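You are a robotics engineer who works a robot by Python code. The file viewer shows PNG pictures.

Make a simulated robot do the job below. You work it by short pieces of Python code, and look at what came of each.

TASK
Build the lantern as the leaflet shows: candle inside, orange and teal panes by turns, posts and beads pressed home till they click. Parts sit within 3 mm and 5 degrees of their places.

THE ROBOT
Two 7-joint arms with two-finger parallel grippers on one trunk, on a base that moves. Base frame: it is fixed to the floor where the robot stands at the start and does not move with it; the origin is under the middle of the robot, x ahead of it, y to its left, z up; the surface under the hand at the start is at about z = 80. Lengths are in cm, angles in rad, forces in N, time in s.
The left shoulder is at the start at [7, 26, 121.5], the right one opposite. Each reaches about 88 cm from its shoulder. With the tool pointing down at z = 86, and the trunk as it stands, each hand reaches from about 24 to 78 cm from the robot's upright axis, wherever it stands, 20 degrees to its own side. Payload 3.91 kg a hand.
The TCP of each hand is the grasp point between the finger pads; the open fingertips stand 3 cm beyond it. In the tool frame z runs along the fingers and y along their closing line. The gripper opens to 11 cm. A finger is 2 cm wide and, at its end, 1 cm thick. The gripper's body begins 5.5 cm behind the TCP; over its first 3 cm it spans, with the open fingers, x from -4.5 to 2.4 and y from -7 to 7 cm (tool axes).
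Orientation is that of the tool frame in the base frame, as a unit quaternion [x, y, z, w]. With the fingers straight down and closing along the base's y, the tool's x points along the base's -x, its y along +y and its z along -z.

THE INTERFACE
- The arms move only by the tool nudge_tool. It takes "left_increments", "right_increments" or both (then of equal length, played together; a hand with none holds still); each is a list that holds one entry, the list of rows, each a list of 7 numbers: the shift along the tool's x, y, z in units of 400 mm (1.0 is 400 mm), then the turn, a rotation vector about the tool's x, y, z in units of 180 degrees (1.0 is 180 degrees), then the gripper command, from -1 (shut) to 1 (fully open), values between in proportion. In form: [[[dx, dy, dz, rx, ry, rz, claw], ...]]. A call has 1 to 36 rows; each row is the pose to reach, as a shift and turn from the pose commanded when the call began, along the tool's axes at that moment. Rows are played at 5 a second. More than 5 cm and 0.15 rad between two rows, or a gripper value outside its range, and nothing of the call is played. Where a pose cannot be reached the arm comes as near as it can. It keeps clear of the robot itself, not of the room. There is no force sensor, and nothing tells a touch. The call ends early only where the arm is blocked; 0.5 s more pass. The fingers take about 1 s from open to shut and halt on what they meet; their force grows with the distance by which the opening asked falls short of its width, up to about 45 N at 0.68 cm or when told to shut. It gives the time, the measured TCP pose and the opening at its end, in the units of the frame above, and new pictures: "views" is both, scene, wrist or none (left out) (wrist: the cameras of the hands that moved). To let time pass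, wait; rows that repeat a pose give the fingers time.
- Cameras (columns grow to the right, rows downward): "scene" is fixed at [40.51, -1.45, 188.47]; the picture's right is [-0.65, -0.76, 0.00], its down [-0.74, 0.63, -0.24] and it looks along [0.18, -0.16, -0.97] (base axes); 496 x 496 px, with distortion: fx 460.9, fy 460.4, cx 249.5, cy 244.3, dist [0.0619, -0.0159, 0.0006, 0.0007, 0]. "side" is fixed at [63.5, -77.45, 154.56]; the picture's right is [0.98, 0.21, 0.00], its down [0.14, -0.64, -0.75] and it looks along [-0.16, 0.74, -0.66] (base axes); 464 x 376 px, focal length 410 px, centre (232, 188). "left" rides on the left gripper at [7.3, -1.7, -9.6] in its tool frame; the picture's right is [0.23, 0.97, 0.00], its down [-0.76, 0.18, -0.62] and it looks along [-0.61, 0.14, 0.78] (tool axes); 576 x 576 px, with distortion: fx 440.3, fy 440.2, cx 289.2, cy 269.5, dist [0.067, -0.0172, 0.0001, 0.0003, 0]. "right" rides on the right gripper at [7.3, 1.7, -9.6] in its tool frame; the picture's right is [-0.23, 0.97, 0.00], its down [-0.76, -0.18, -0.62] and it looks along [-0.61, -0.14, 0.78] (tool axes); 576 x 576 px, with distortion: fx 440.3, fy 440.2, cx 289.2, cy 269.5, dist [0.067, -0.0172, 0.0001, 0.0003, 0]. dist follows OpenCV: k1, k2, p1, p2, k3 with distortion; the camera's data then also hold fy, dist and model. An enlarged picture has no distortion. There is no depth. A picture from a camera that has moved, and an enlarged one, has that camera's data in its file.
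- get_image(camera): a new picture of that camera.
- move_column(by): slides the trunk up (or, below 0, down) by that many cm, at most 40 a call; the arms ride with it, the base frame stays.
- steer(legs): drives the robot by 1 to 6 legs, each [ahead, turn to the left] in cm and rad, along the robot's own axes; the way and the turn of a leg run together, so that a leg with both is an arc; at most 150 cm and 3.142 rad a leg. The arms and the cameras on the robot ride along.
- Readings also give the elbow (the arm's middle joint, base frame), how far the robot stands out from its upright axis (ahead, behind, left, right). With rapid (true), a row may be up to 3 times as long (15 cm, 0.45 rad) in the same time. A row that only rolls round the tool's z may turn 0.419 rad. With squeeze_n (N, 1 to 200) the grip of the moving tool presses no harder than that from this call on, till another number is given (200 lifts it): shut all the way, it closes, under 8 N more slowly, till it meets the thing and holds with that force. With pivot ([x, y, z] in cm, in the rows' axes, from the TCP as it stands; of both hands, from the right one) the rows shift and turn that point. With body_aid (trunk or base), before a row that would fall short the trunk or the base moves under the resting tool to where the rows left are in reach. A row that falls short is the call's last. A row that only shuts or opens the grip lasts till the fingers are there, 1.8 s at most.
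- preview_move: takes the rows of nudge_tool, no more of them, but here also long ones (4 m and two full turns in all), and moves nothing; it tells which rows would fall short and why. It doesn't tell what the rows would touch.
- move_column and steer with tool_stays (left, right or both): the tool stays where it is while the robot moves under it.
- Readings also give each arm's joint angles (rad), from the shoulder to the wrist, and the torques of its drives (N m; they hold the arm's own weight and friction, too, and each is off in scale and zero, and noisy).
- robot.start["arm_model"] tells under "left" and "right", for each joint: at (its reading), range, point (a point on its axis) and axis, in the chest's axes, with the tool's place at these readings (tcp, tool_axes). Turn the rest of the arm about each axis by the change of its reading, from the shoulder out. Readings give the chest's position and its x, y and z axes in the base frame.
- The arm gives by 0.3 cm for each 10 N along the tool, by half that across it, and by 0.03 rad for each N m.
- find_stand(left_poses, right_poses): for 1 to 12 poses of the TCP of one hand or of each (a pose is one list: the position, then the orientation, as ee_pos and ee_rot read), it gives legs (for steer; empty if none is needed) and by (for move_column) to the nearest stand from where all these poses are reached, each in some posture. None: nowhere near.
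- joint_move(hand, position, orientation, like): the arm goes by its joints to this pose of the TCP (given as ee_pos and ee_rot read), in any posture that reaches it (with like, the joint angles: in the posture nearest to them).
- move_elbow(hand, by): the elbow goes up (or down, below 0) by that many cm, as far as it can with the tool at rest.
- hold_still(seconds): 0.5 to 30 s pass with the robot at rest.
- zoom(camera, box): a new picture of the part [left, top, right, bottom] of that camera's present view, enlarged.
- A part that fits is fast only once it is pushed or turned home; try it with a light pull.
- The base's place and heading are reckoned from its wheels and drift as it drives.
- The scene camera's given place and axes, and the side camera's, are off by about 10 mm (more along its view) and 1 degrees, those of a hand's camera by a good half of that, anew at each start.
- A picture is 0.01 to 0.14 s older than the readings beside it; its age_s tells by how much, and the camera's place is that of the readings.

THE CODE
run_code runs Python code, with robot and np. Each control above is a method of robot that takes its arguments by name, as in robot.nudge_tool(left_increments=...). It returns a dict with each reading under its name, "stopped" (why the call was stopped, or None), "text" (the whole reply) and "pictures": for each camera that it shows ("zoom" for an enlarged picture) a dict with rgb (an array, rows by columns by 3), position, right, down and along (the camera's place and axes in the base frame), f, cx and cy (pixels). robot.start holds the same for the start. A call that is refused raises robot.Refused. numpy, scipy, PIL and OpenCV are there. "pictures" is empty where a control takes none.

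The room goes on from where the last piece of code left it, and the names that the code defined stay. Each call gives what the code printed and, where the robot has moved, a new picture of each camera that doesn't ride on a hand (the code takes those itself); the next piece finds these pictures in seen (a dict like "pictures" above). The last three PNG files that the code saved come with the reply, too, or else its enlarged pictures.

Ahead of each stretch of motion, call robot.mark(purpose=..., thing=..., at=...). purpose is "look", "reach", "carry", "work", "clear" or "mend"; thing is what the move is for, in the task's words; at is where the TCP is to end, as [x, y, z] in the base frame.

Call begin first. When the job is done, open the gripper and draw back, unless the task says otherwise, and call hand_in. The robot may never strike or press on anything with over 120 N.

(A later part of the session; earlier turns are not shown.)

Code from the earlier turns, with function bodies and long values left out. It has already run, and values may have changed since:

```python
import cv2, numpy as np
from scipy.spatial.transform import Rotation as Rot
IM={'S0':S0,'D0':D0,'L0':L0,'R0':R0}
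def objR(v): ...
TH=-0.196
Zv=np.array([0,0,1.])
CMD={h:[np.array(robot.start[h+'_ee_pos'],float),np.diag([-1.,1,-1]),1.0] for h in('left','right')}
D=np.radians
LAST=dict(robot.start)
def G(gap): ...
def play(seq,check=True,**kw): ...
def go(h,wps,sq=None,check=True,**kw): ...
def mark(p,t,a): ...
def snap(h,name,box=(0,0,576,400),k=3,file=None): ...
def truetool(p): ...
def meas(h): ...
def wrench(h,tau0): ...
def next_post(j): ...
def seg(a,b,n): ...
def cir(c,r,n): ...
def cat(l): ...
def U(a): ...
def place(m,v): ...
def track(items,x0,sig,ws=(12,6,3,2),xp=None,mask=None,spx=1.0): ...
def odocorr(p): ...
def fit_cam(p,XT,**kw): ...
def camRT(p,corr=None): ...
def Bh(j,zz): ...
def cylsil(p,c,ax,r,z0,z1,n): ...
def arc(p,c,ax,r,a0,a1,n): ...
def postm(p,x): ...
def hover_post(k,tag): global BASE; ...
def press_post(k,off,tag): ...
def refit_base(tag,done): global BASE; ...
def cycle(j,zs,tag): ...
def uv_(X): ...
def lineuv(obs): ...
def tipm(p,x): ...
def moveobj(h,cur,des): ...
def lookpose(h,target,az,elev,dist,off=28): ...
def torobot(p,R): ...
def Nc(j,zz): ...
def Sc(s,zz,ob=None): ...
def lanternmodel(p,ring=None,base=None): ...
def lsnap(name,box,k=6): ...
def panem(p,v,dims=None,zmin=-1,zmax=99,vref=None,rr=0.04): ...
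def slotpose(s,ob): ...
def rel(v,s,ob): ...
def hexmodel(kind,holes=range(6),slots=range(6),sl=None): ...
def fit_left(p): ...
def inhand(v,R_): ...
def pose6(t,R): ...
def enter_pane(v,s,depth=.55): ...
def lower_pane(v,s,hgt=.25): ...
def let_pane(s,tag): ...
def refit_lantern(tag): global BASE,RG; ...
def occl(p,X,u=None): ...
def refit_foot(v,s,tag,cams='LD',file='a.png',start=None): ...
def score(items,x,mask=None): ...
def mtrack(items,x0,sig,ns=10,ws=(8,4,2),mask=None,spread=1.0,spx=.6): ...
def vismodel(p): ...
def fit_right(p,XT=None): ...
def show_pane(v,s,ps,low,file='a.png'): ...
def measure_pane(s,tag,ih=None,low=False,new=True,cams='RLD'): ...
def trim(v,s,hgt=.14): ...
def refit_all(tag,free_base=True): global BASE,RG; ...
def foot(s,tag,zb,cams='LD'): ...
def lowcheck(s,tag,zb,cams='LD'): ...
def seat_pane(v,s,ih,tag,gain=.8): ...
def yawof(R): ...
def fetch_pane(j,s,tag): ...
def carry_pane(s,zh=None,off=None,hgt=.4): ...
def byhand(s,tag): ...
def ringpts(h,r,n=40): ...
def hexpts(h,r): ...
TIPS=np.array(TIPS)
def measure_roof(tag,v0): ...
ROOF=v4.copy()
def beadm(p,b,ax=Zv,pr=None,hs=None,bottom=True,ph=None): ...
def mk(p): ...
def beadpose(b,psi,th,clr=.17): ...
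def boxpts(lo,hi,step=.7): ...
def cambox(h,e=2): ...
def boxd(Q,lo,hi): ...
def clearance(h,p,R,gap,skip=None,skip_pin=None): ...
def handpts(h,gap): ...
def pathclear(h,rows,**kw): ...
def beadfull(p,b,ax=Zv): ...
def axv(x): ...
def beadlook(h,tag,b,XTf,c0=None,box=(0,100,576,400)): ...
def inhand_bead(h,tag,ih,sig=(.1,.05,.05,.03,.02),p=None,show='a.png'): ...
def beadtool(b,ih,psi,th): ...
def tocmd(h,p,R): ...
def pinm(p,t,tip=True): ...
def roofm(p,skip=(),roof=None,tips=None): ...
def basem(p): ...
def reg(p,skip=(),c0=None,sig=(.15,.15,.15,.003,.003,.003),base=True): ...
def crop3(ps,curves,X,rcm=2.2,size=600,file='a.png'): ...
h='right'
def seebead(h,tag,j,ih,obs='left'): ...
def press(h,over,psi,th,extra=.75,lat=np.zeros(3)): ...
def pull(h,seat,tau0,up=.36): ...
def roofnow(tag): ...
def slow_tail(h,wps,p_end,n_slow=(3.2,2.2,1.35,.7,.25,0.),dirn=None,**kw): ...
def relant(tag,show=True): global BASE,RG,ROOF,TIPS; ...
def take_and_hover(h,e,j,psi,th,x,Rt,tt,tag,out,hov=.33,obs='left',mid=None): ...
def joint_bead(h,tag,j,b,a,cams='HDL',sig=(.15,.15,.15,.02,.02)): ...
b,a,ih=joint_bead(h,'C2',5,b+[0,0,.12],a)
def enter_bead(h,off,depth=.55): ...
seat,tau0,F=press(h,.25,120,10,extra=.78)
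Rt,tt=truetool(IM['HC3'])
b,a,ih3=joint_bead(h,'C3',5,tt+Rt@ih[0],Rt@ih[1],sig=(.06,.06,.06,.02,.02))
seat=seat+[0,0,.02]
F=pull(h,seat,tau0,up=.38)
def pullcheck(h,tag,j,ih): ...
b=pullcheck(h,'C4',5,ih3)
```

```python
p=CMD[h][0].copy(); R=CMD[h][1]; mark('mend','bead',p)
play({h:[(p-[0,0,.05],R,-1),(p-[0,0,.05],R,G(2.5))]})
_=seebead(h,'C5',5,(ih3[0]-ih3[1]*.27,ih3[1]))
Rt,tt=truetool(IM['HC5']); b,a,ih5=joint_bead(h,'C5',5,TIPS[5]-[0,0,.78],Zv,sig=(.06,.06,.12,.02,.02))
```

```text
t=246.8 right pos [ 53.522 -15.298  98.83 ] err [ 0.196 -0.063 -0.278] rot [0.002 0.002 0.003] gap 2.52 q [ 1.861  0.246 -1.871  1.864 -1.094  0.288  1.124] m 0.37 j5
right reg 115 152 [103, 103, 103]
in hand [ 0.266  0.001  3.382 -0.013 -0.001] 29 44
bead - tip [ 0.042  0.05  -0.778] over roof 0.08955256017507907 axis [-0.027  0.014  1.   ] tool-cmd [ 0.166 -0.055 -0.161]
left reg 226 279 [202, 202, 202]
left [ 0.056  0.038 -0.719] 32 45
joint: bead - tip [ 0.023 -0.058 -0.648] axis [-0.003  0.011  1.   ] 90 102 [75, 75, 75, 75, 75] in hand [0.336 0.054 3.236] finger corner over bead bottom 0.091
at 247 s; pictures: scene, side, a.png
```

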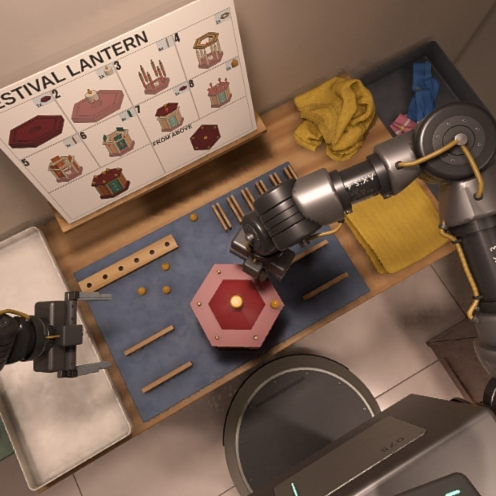

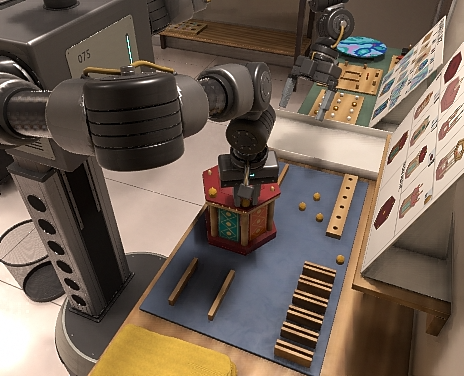

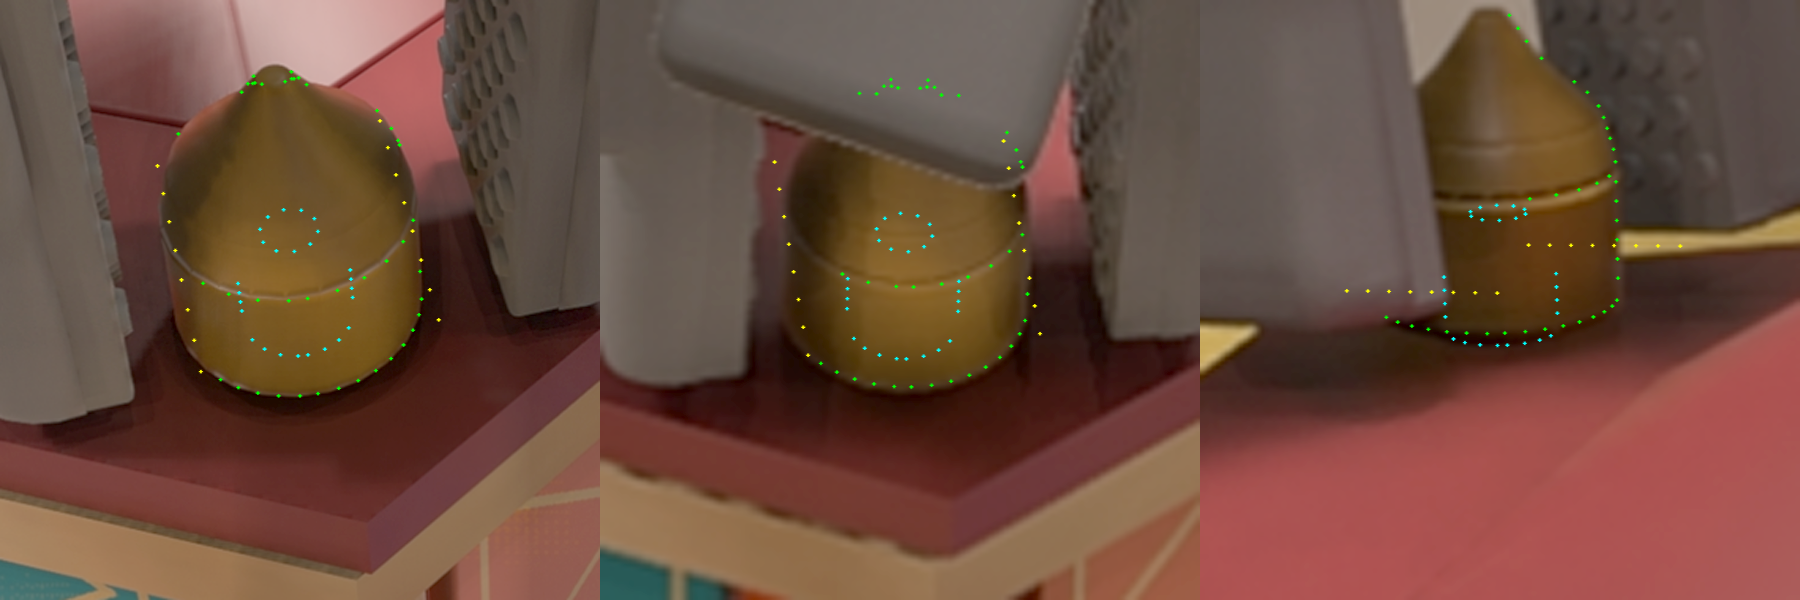

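```python
p=CMD[h][0]+[0,0,.17]; R=CMD[h][1]; mark('mend','bead',p)
play({h:[(p,R,CMD[h][2]),(p,R,-1),(p+[0,0,.45],R,-1),(p+[0,0,.9],R,-1)]})
ih6=(np.r_[ih5[0][0],0,ih5[0][2]]-ih5[1]*.15,ih5[1])
b,a,ih6=seebead(h,'C6',5,ih6)
b,a,ih6=joint_bead(h,'C6',5,b,a,sig=(.1,.1,.1,.02,.02))
```

```text
t=248.7 right pos [ 53.482 -15.278  99.93 ] err [ 0.156 -0.044 -0.248] rot [0.002 0.002 0.003] gap 1.62 q [ 1.878  0.25  -1.857  1.869 -1.107  0.307  1.131] m 0.36 j5
right reg 128 174 [113, 113, 113]
in hand [ 0.466  0.002  3.395  0.002 -0.   ] 38 47
bead - tip [ 0.034 -0.095  0.284] over roof 1.151558051593696 axis [-0.003  0.01   1.   ] tool-cmd [ 0.094 -0.013 -0.118]
left reg 233 285 [208, 208, 208]
left [ 0.021 -0.084  0.233] 34 41
joint: bead - tip [ 0.029 -0.07   0.238] axis [-0.004  0.019  1.   ] 91 113 [78, 78, 78, 78, 78] in hand [ 0.451 -0.002  3.445] finger corner over bead bottom 0.319
at 249 s; pictures: scene, side, a.png
```

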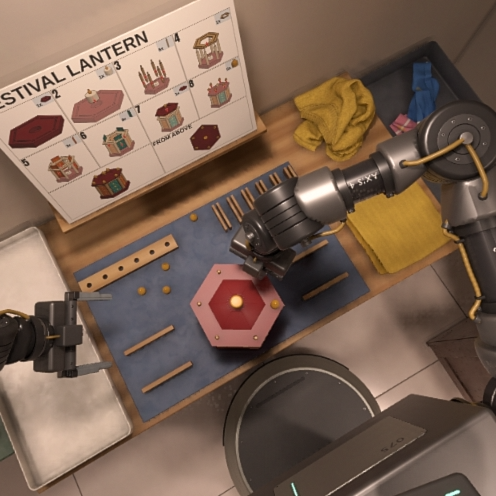

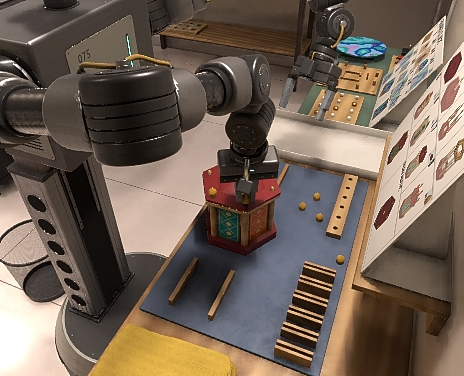

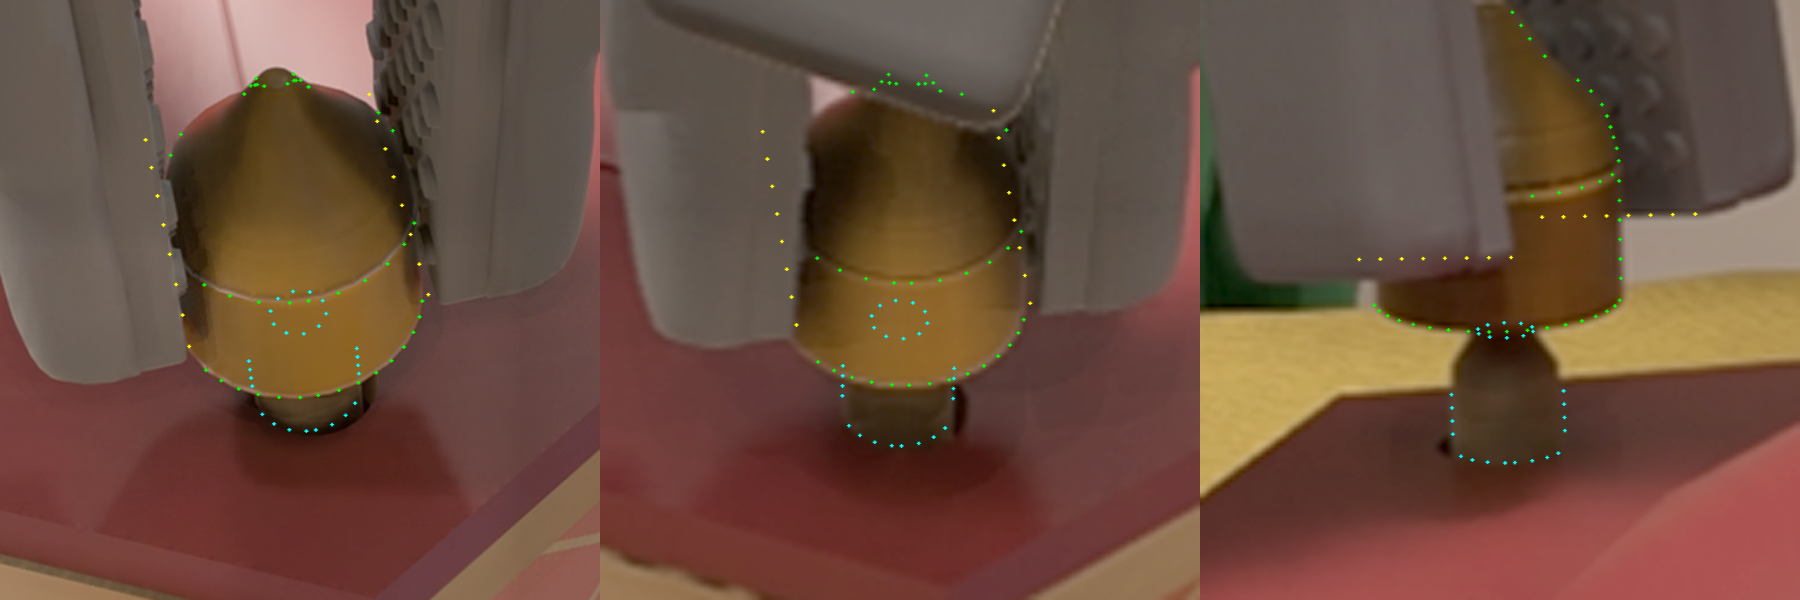

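```python
mark('carry','bead',CMD[h][0]-[0,0,1.05])
F=enter_bead(h,np.array([.02,-.05,.24])); assert F[2]<6
seat,tau0,F=press(h,.27,120,10,extra=.9)
_=seebead(h,'C7',5,ih6)
Rt,tt=truetool(IM['HC7']); b,a,ih7=joint_bead(h,'C7',5,tt+Rt@ih6[0],Rt@ih6[1],sig=(.06,.06,.06,.02,.02))
```

```text
t=249.9 right pos [ 53.382 -15.168  99.21 ] err [ 0.075  0.016 -0.178] rot [0.002 0.005 0.004] gap 1.62 q [ 1.862  0.246 -1.862  1.866 -1.101  0.291  1.129] m 0.37 j5
enter [-0.351  0.392  0.843] 0.7200000000000131 of 0.79
t=251.1 right pos [ 53.402 -15.198  99.02 ] err [ 0.119 -0.085  0.802] rot [ 0.003 -0.004  0.003] gap 1.62 q [ 1.855  0.246 -1.864  1.864 -1.101  0.281  1.126] m 0.37 j5
force [ 2.022 -3.746 20.651] went down 0.18999999999999773
right reg 117 156 [104, 104, 104]
in hand [ 0.451 -0.001  3.445 -0.001 -0.001] 40 43
bead - tip [ 0.01  -0.029 -0.814] over roof 0.05338058325199313 axis [-0.007  0.019  1.   ] tool-cmd [ 0.106 -0.096  0.789]
left reg 204 276 [171, 171, 171]
left [ 0.026 -0.036 -0.806] 30 39
joint: bead - tip [ 0.012 -0.037 -0.807] axis [-0.007  0.021  1.   ] 93 109 [78, 78, 78, 78, 78] in hand [ 0.457 -0.001  3.436] finger corner over bead bottom 0.306
at 251 s; pictures: scene, side, a.png
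```

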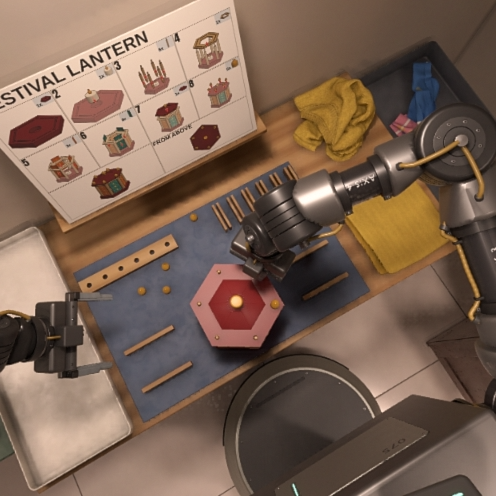

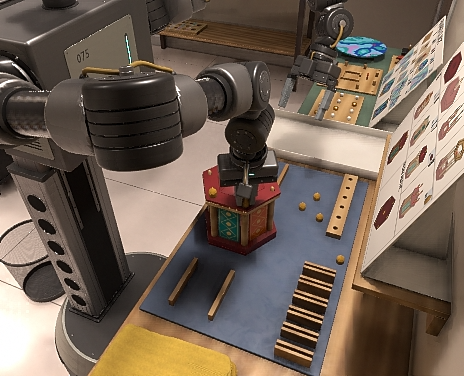

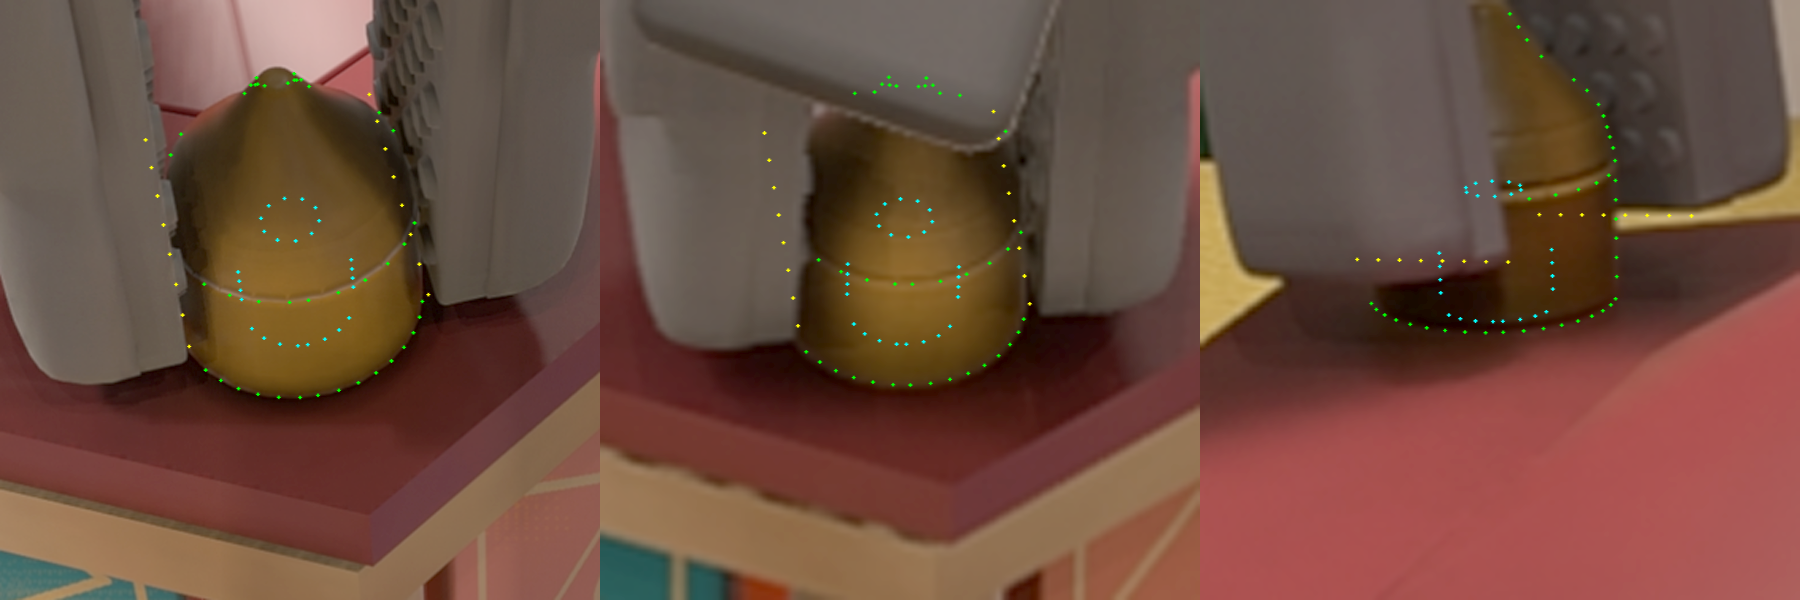

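```python
seat=seat+[0,0,.03]
F=pull(h,seat,tau0,up=.38)
b=pullcheck(h,'C8',5,ih7)
```

```text
t=252.3 right pos [ 53.372 -15.328  99.39 ] err [ 0.066 -0.144 -0.138] rot [ 0.005 -0.001  0.006] gap 1.61 q [ 1.864  0.25  -1.855  1.868 -1.108  0.293  1.127] m 0.36 j5
force [ 0.349 -0.153 -0.655]
right reg 130 169 [110, 110, 72]
in hand [ 0.464  0.004  3.437 -0.001 -0.001] 39 43
bead - tip (lantern frame) [ 0.012 -0.055 -0.358]
roof [ 0.003  0.007 -0.014  0.     0.001 -0.002] 146 161
roof at this pin rose -0.018170157936680198
at 252 s; pictures: scene, side, a.png
```

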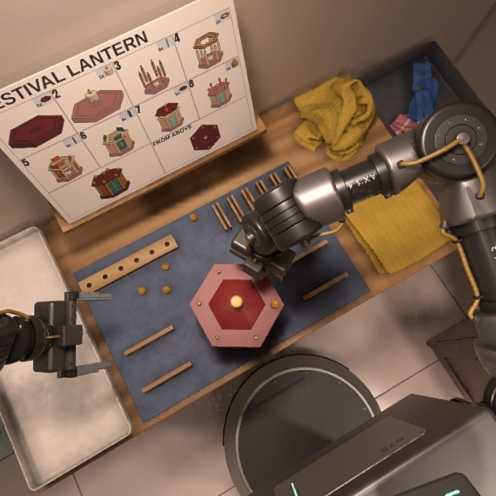

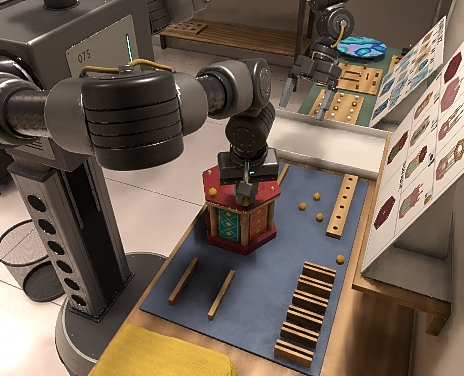

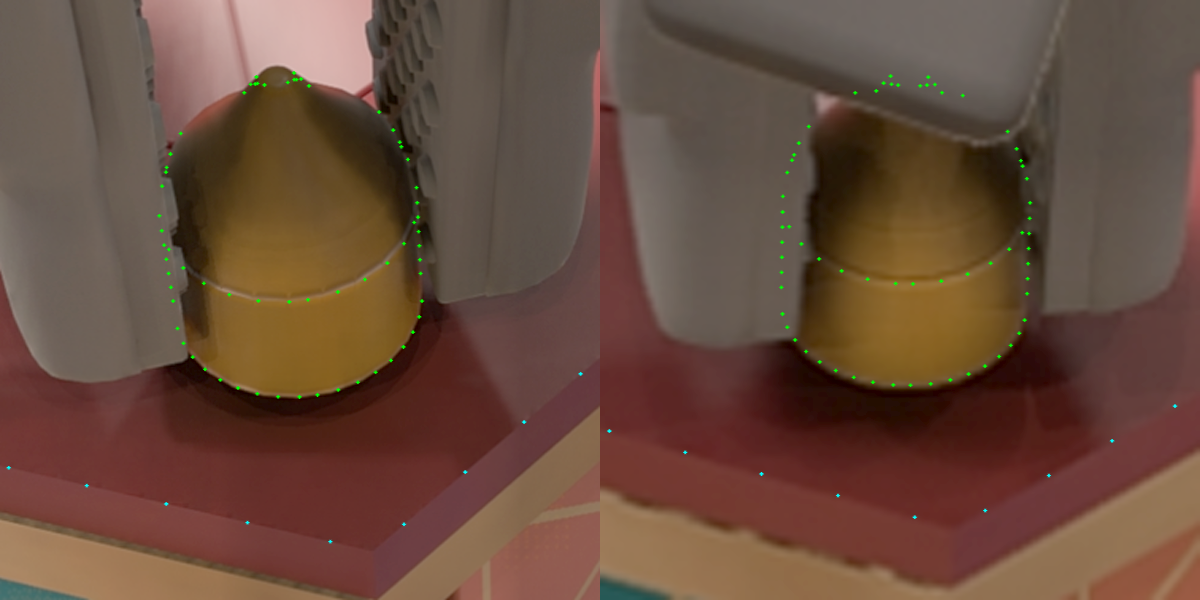

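```python
R=CMD[h][1]; p=CMD[h][0].copy(); bb=b.copy()
dR=Rot.from_rotvec(np.cross(np.array([-.005,.017,1.]),Zv)).as_matrix()
p2=bb+dR@(p-bb)+[0,0.03,.55]; R2=dR@R
mark('mend','bead',p2)
play({h:[(p+[0,0,.3],R,-1),(p2,R2,-1)]})
b,a,ih=seebead(h,'C9',5,ih7)
b,a,ih=joint_bead(h,'C9',5,b,a,sig=(.1,.1,.1,.02,.02))
```

```text
t=253.0 right pos [ 53.502 -15.338  99.96 ] err [ 0.178 -0.124 -0.115] rot [-0.001 -0.001  0.005] gap 1.61 q [ 1.868  0.258 -1.848  1.866 -1.107  0.307  1.122] m 0.36 j5
right reg 125 173 [108, 108, 108]
in hand [ 0.463  0.002  3.437 -0.001 -0.001] 41 43
bead - tip [ 0.064 -0.063  0.009] over roof 0.8769346071034221 axis [0.003 0.012 1.   ] tool-cmd [ 0.148 -0.054 -0.252]
left reg 231 283 [195, 195, 195]
left [ 0.057 -0.066  0.058] 32 41
joint: bead - tip [ 0.059 -0.09   0.044] axis [0.007 0.01  1.   ] 79 112 [70, 70, 70, 70, 70] in hand [0.48  0.015 3.399] finger corner over bead bottom 0.272
at 253 s; pictures: scene, side, a.png
```

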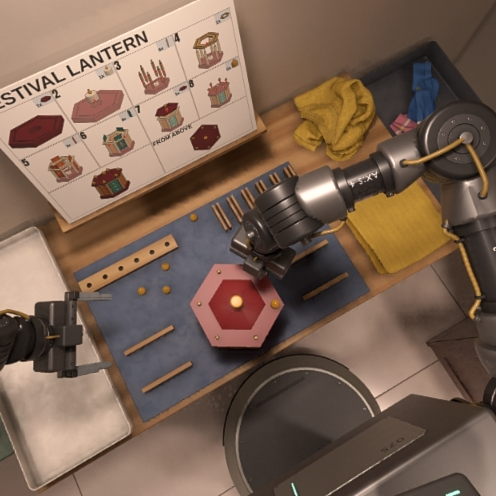

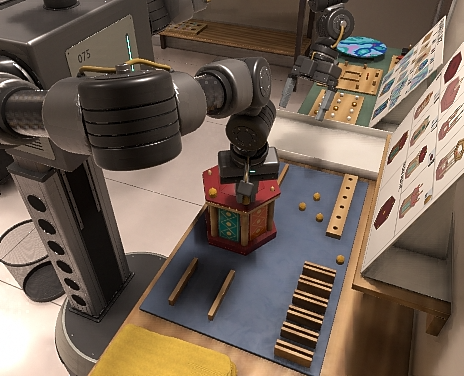

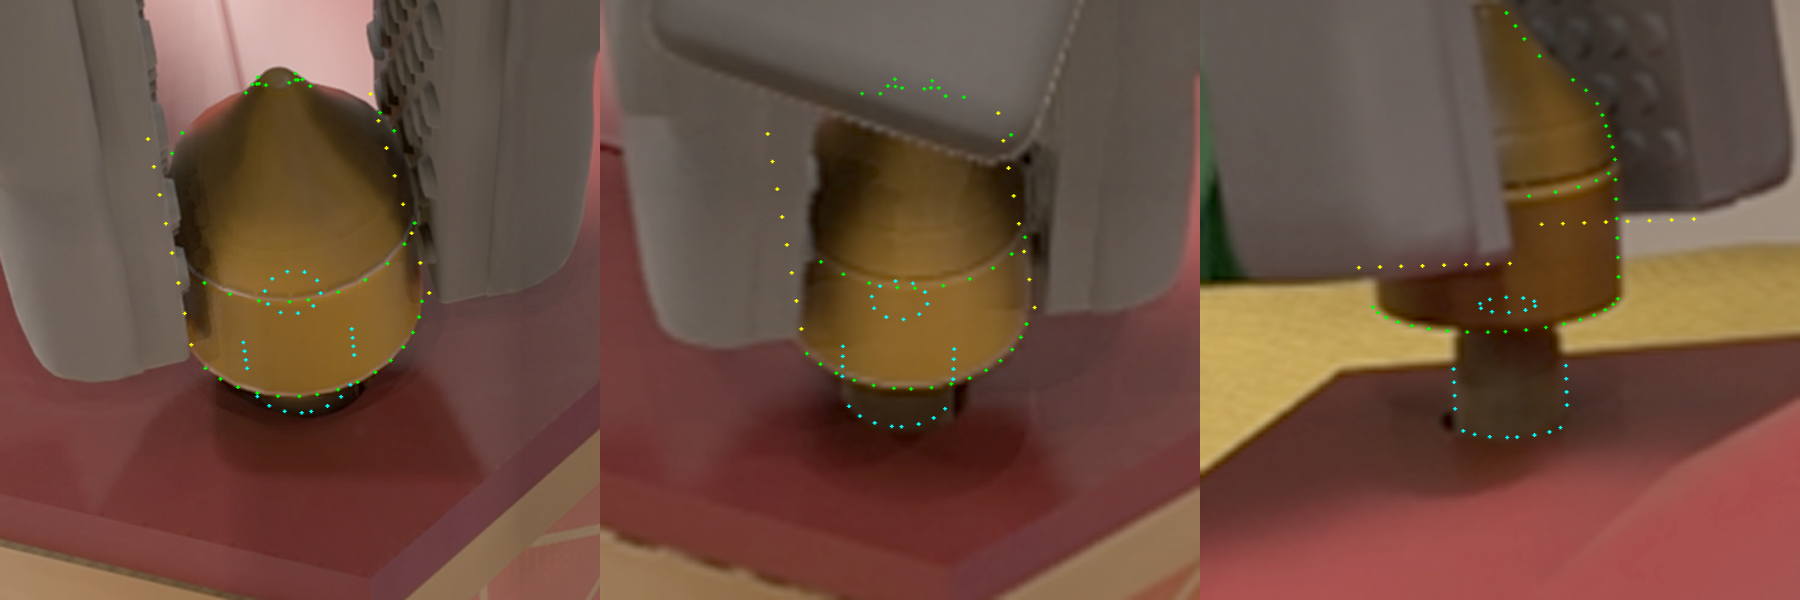

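```python
def press(h,over,psi,th,extra=1.35,lat=np.zeros(3)):
    tau0=np.array(LAST[h+'_joint torques']); z0=meas(h)[0][2]; R=CMD[h][1]; p0=CMD[h][0]+lat; seat=p0-[0,0,over]
    f=U(TH+D(psi))*.12*th/18
    mark('work','bead',seat)
    play({h:[(p0-[0,0,over*.7],R,-1)]+[(seat+(f-Zv)*t,R,-1) for t in(.25,extra*.55,extra*.85,extra)]})
    F=wrench(h,tau0); print('force',F,'went down',z0-meas(h)[0][2]); return seat,tau0,F
mark('carry','bead',CMD[h][0]-[0,0,.85])
F=enter_bead(h,np.array([.045,-.06,.04])); assert F[2]<6
seat,tau0,F=press(h,.27,120,10,extra=1.4)
_=seebead(h,'C10',5,ih)
Rt,tt=truetool(IM['HC10']); b,a,ih7=joint_bead(h,'C10',5,tt+Rt@ih[0],Rt@ih[1],sig=(.06,.06,.08,.02,.02))
```

```text
t=254.1 right pos [ 53.392 -15.238  99.35 ] err [ 0.113 -0.084 -0.135] rot [0.    0.001 0.005] gap 1.61 q [ 1.855  0.258 -1.852  1.866 -1.101  0.298  1.119] m 0.37 j5
enter [ 0.391 -0.66   0.104] 0.6099999999999994 of 0.5900000000000001
t=255.4 right pos [ 53.362 -15.248  98.79 ] err [ 0.113 -0.182  0.975] rot [ 0.001 -0.004 -0.001] gap 1.63 q [ 1.841  0.255 -1.855  1.861 -1.1    0.278  1.117] m 0.37 j5
force [ 1.978 -4.883 21.864] went down 0.5599999999999881
right reg 113 149 [101, 101, 100]
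in hand [ 0.393 -0.007  3.387 -0.011 -0.   ] 28 43
bead - tip [ 0.003  0.077 -0.966] over roof -0.09823646753825699 axis [-0.002  0.015  1.   ] tool-cmd [ 0.151 -0.138  0.969]
left reg 168 264 [148, 148, 148]
left [ 0.021  0.068 -0.955] 12 28
joint: bead - tip [ 0.028 -0.036 -0.816] axis [-0.001  0.014  1.   ] 83 103 [67, 67, 67, 67, 67] in hand [0.474 0.004 3.217] finger corner over bead bottom 0.082
at 255 s; pictures: scene, side, a.png
```

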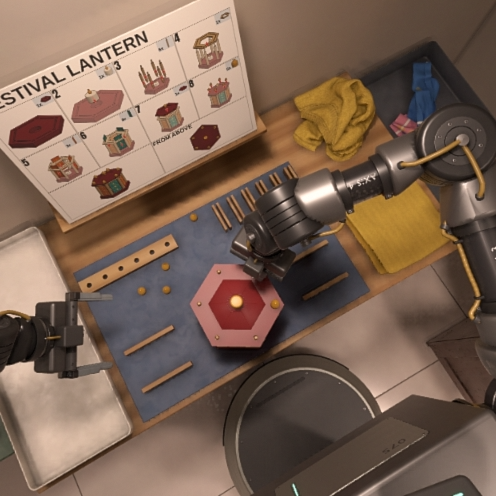

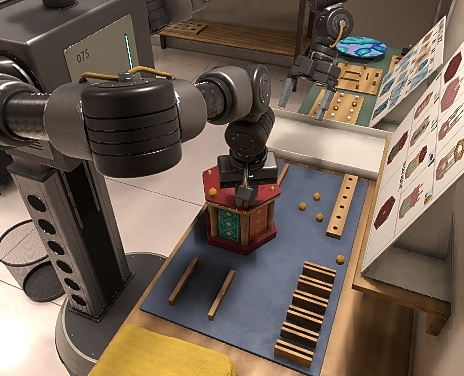

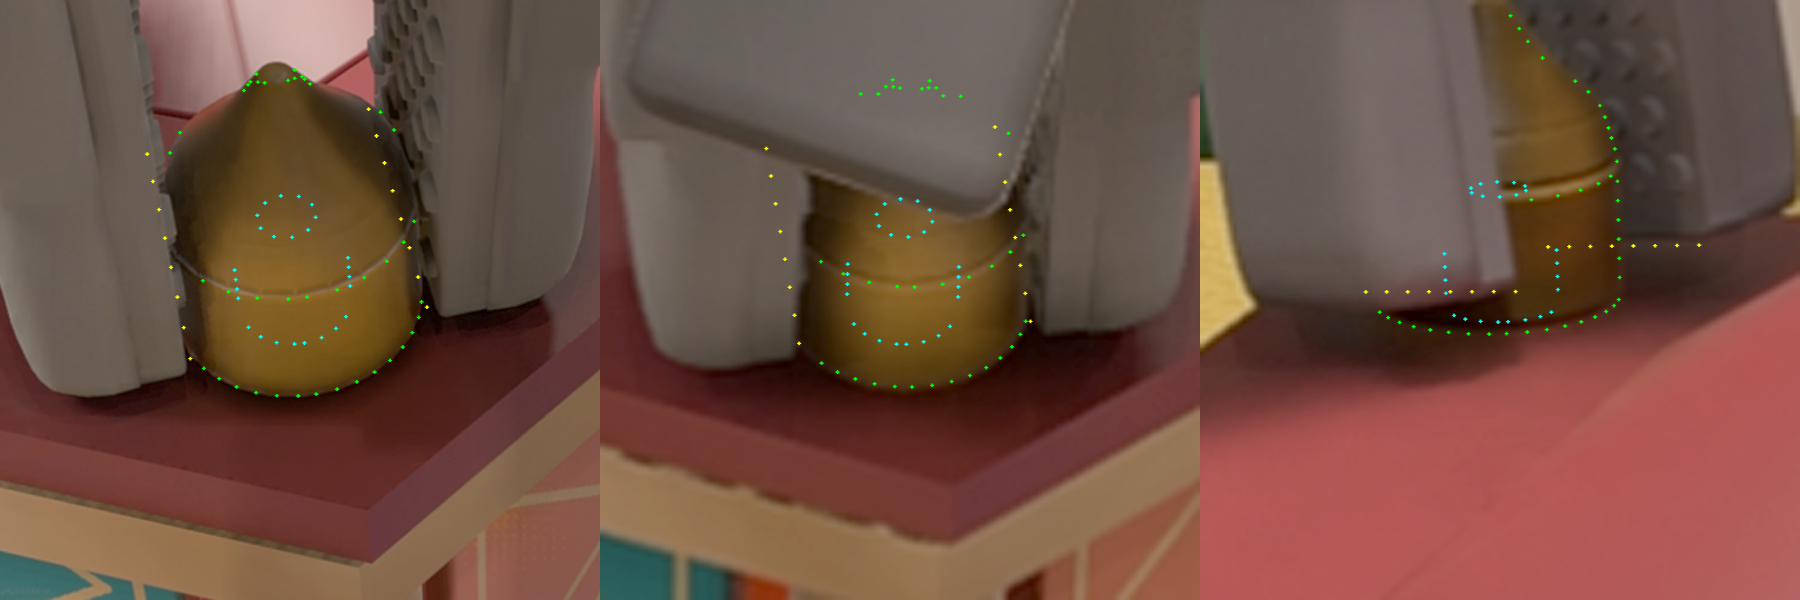

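```python
seat=seat-[0,0,.18]
F=pull(h,seat,tau0,up=.38)
b=pullcheck(h,'C11',5,ih7)
```

```text
t=256.6 right pos [ 53.462 -15.208  99.43 ] err [ 0.183 -0.054  0.015] rot [ 0.002 -0.     0.002] gap 1.6 q [ 1.868  0.255 -1.864  1.868 -1.087  0.304  1.126] m 0.38 j5
force [ 0.933  1.528 -1.461]
right reg 136 163 [118, 118, 118]
in hand [ 0.468  0.     3.213 -0.01  -0.001] 41 47
bead - tip (lantern frame) [ 0.06   0.015 -0.308]
roof [-0.044  0.008 -0.01  -0.004  0.002 -0.002] 146 160
roof at this pin rose -0.018273932977464824
at 257 s; pictures: scene, side, a.png
```

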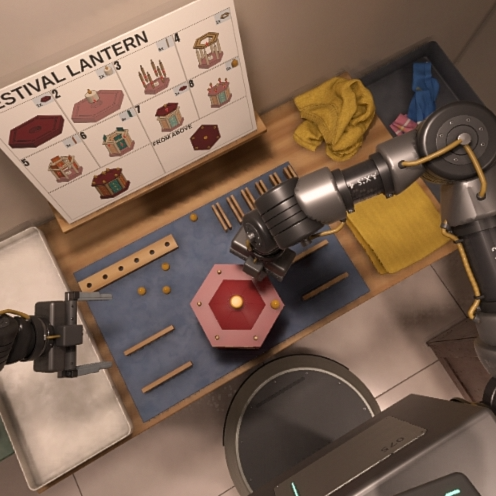

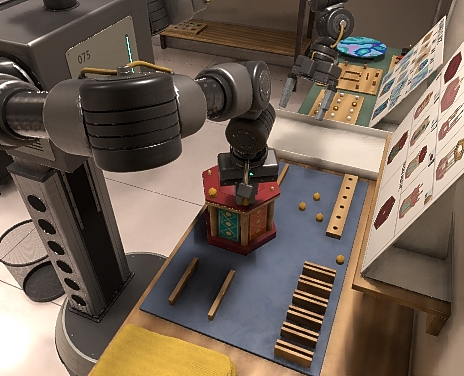

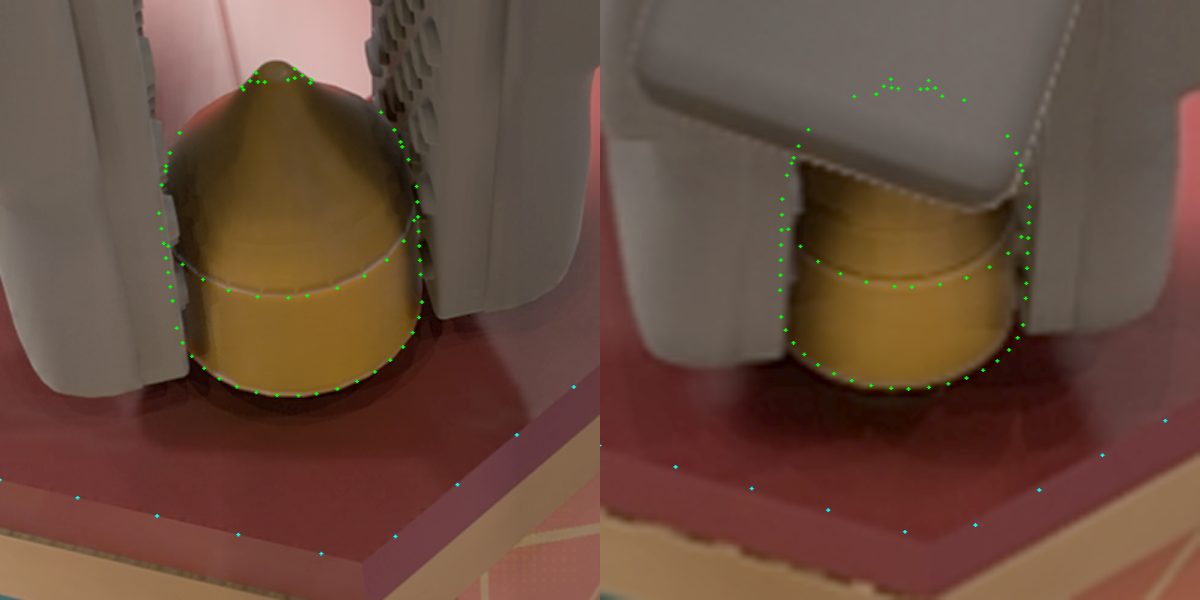

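```python
p=CMD[h][0].copy(); mark('mend','bead',p+[0,0,2.6])
go(h,[(p+[0,0,2.6],None,None)],v=1.2)
ps=relant('C12')
P=snap(h,'HC12',(0,0,576,400),3); reg(P,base=False); Rt,tt=truetool(P)
ih=inhand_bead(h,None,ih7,p=P,show=None); b=tt+Rt@ih[0]; a=Rt@ih[1]
b,a,ih=joint_bead(h,'C12',5,b,a,sig=(.1,.1,.1,.02,.02))
allp=[P]+ps
x,inf=track([(q,lambda x,q=q:(*beadfull(q,x[:3],axv(x)),None)) for q in allp if q['cam']!='scene'],np.r_[TIPS[4]-[0,0,.8],0,0],[.06,.06,.08,.02,.02],ws=(6,3,2)); print('bead 4',x[:3]-TIPS[4],x[3:],inf)
for j in (5,0,1,2,3):
    x,inf=track([(q,lambda x,q=q:(*cir(x,.205,14),None)) for q in allp],TIPS[j],[.05,.05,.08],ws=(5,3,2)); print('tip',j,x-TIPS[j],inf['inl'],inf['n'])
crop3([P,ps[1],ps[2]],lambda p:[],TIPS[5]+[0,0,.5],rcm=2.6,file='b.png'); crop3([P,ps[1],ps[2]],lambda p:[],TIPS[4],rcm=2.0,file='c.png')
```

```text
t=257.4 right pos [ 53.491 -15.138 101.83 ] err [ 0.212  0.016 -0.185] rot [ 0.002 -0.     0.002] gap 1.6 q [ 1.909  0.262 -1.834  1.869 -1.112  0.353  1.134] m 0.35 j5
lantern moved [-0.02  -0.025 -0.002] roof on pins [-0.03   0.019 -0.002] 657 798
right reg 143 191 [121, 121, 121]
in hand [ 0.435 -0.006  3.212 -0.006 -0.002] 36 46
joint: bead - tip [0.009 0.077 2.118] axis [0.002 0.026 1.   ] 81 101 [72, 72, 71, 71, 71] in hand [ 0.429 -0.012  3.235] finger corner over bead bottom 0.099
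bead 4 [-0.006 -0.007 -0.781] [0.001 0.001] {'n': 167, 'inl': 119, 'med': 0.37, 'sd': array([0.016, 0.02 , 0.017, 0.012, 0.013])}
tip 5 [0.009 0.012 0.031] 35 40
tip 0 [ 0.001 -0.006  0.035] 56 56
tip 1 [-0.    -0.002  0.038] 32 38
tip 2 [-0.001 -0.003  0.029] 40 44
tip 3 [-0.005 -0.009  0.025] 54 55
at 257 s; pictures: scene, side, a.png, b.png, c.png
```

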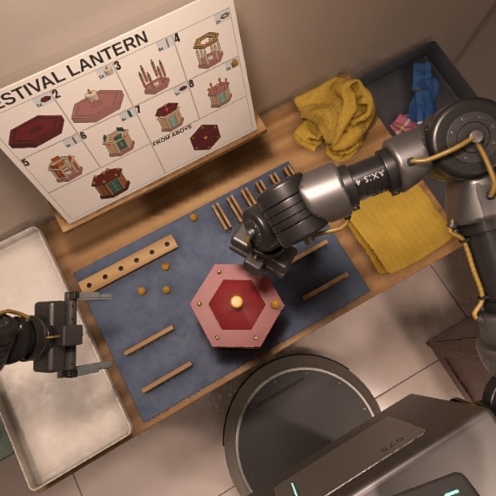

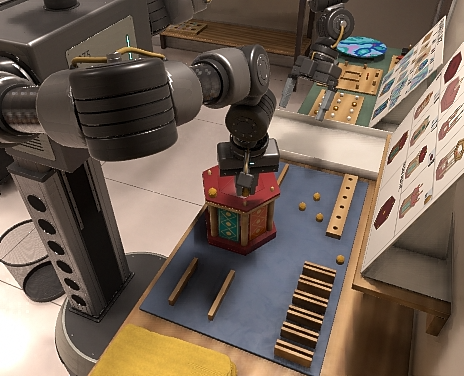

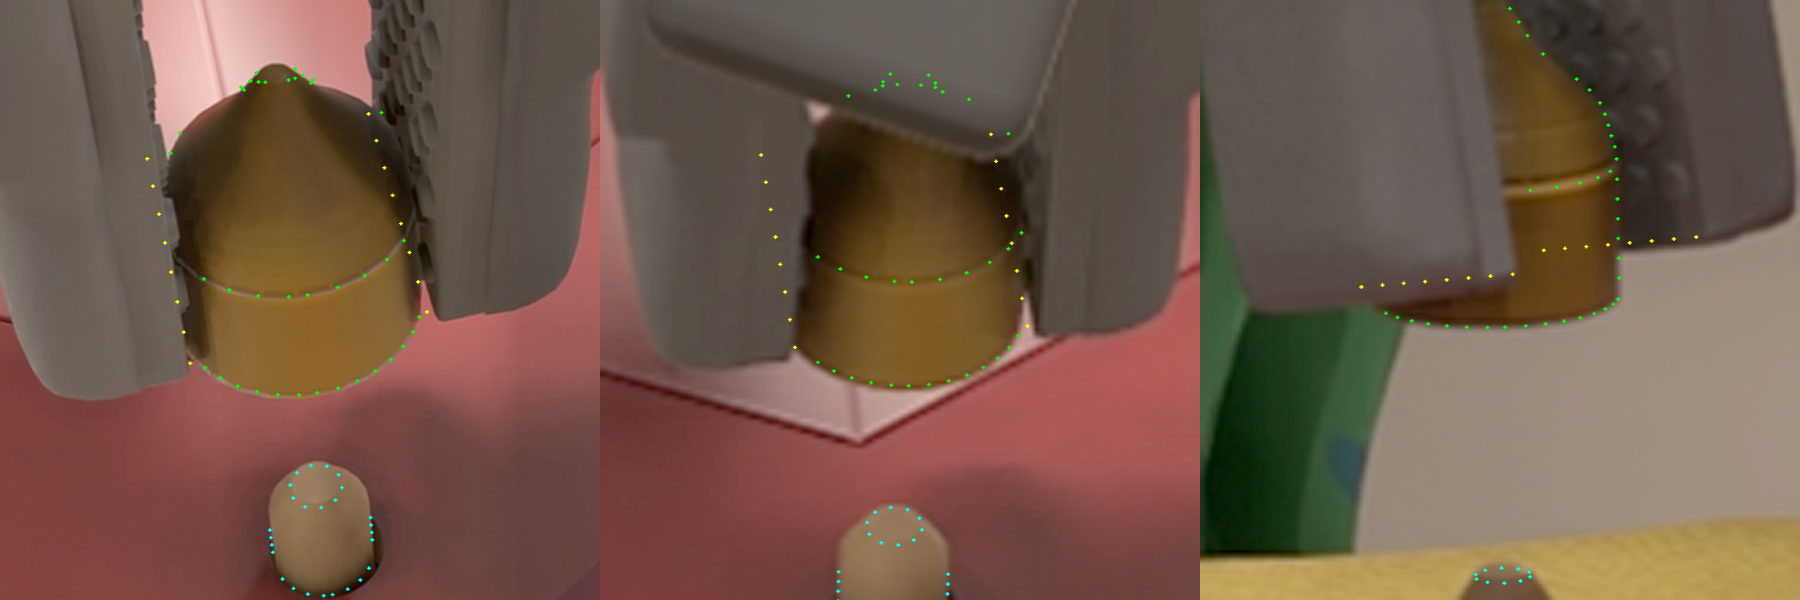

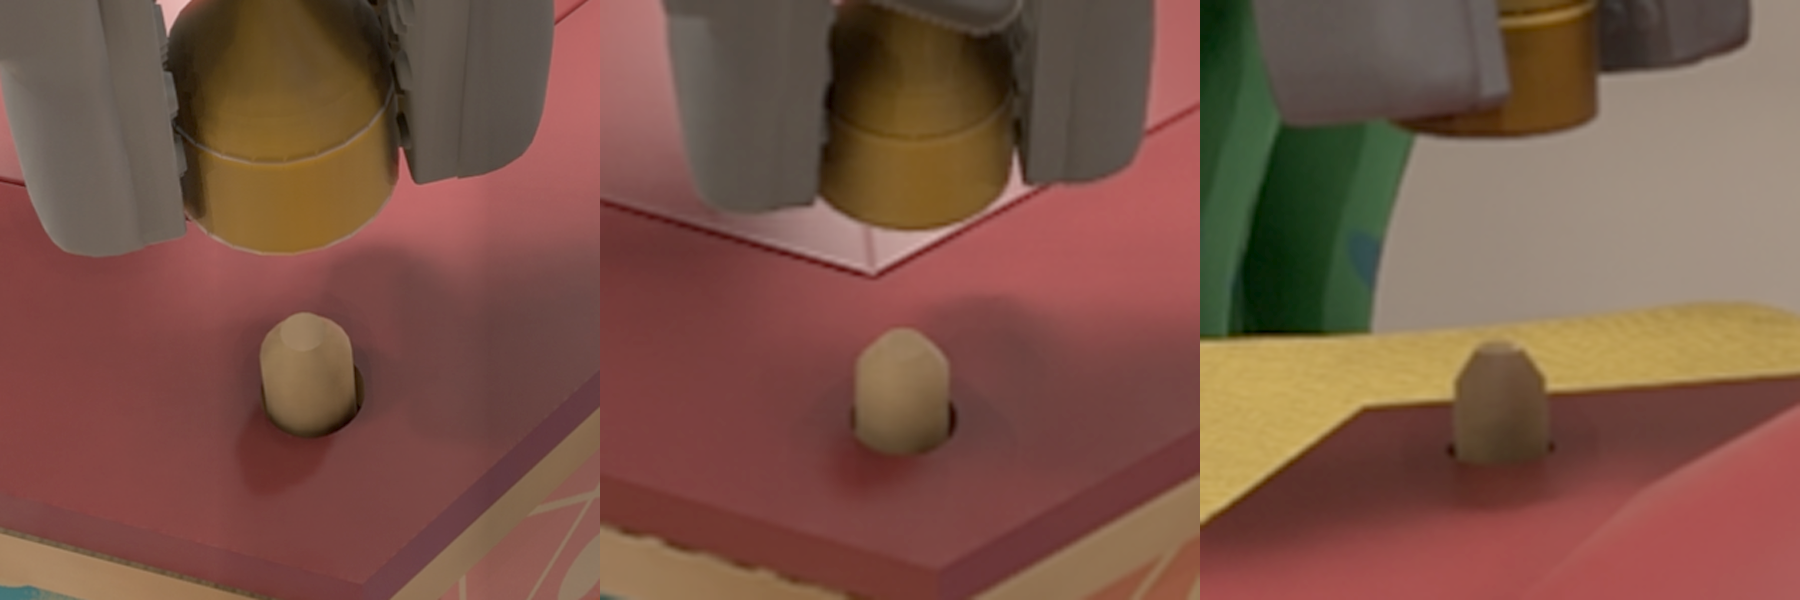

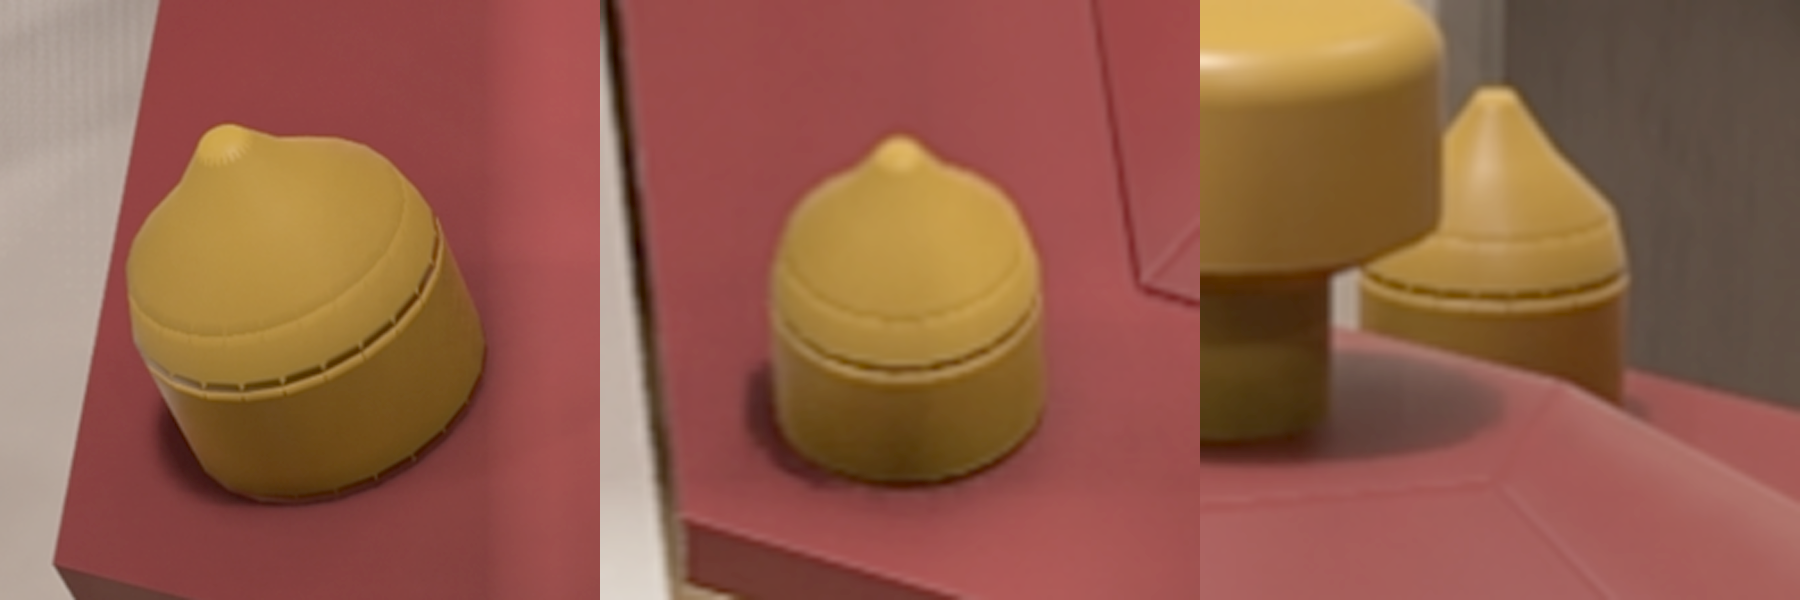

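```python
R=CMD[h][1]; p=CMD[h][0].copy()
dR=Rot.from_rotvec(np.cross(np.array([.002,.018,1.]),Zv)).as_matrix(); R2=dR@R
p2=TIPS[5]+[0,0,.25]+dR@(p-b)
mark('carry','bead',p2-[0,0,1.05])
go(h,[(p2,R2,None)],v=.9)
b,a,ih=seebead(h,'C13',5,ih)
b,a,ih=joint_bead(h,'C13',5,b,a,sig=(.1,.1,.1,.02,.02))
```

```text
t=258.3 right pos [ 53.502 -15.338 100.12 ] err [ 0.24  -0.043 -0.022] rot [-0.001  0.001  0.005] gap 1.6 q [ 1.869  0.274 -1.845  1.874 -1.091  0.311  1.121] m 0.38 j5
right reg 137 193 [121, 117, 117]
in hand [ 0.457 -0.001  3.236 -0.002 -0.001] 42 48
bead - tip [ 0.036 -0.018  0.543] over roof 1.4109184026559376 axis [0.001 0.012 1.   ] tool-cmd [0.131 0.01  0.012]
left reg 230 286 [209, 209, 209]
left [ 0.048 -0.031  0.619] 35 40
joint: bead - tip [ 0.046 -0.07   0.607] axis [0.001 0.008 1.   ] 83 97 [73, 73, 73, 73, 73] in hand [0.494 0.006 3.162] finger corner over bead bottom 0.025
at 258 s; pictures: scene, side, a.png
```

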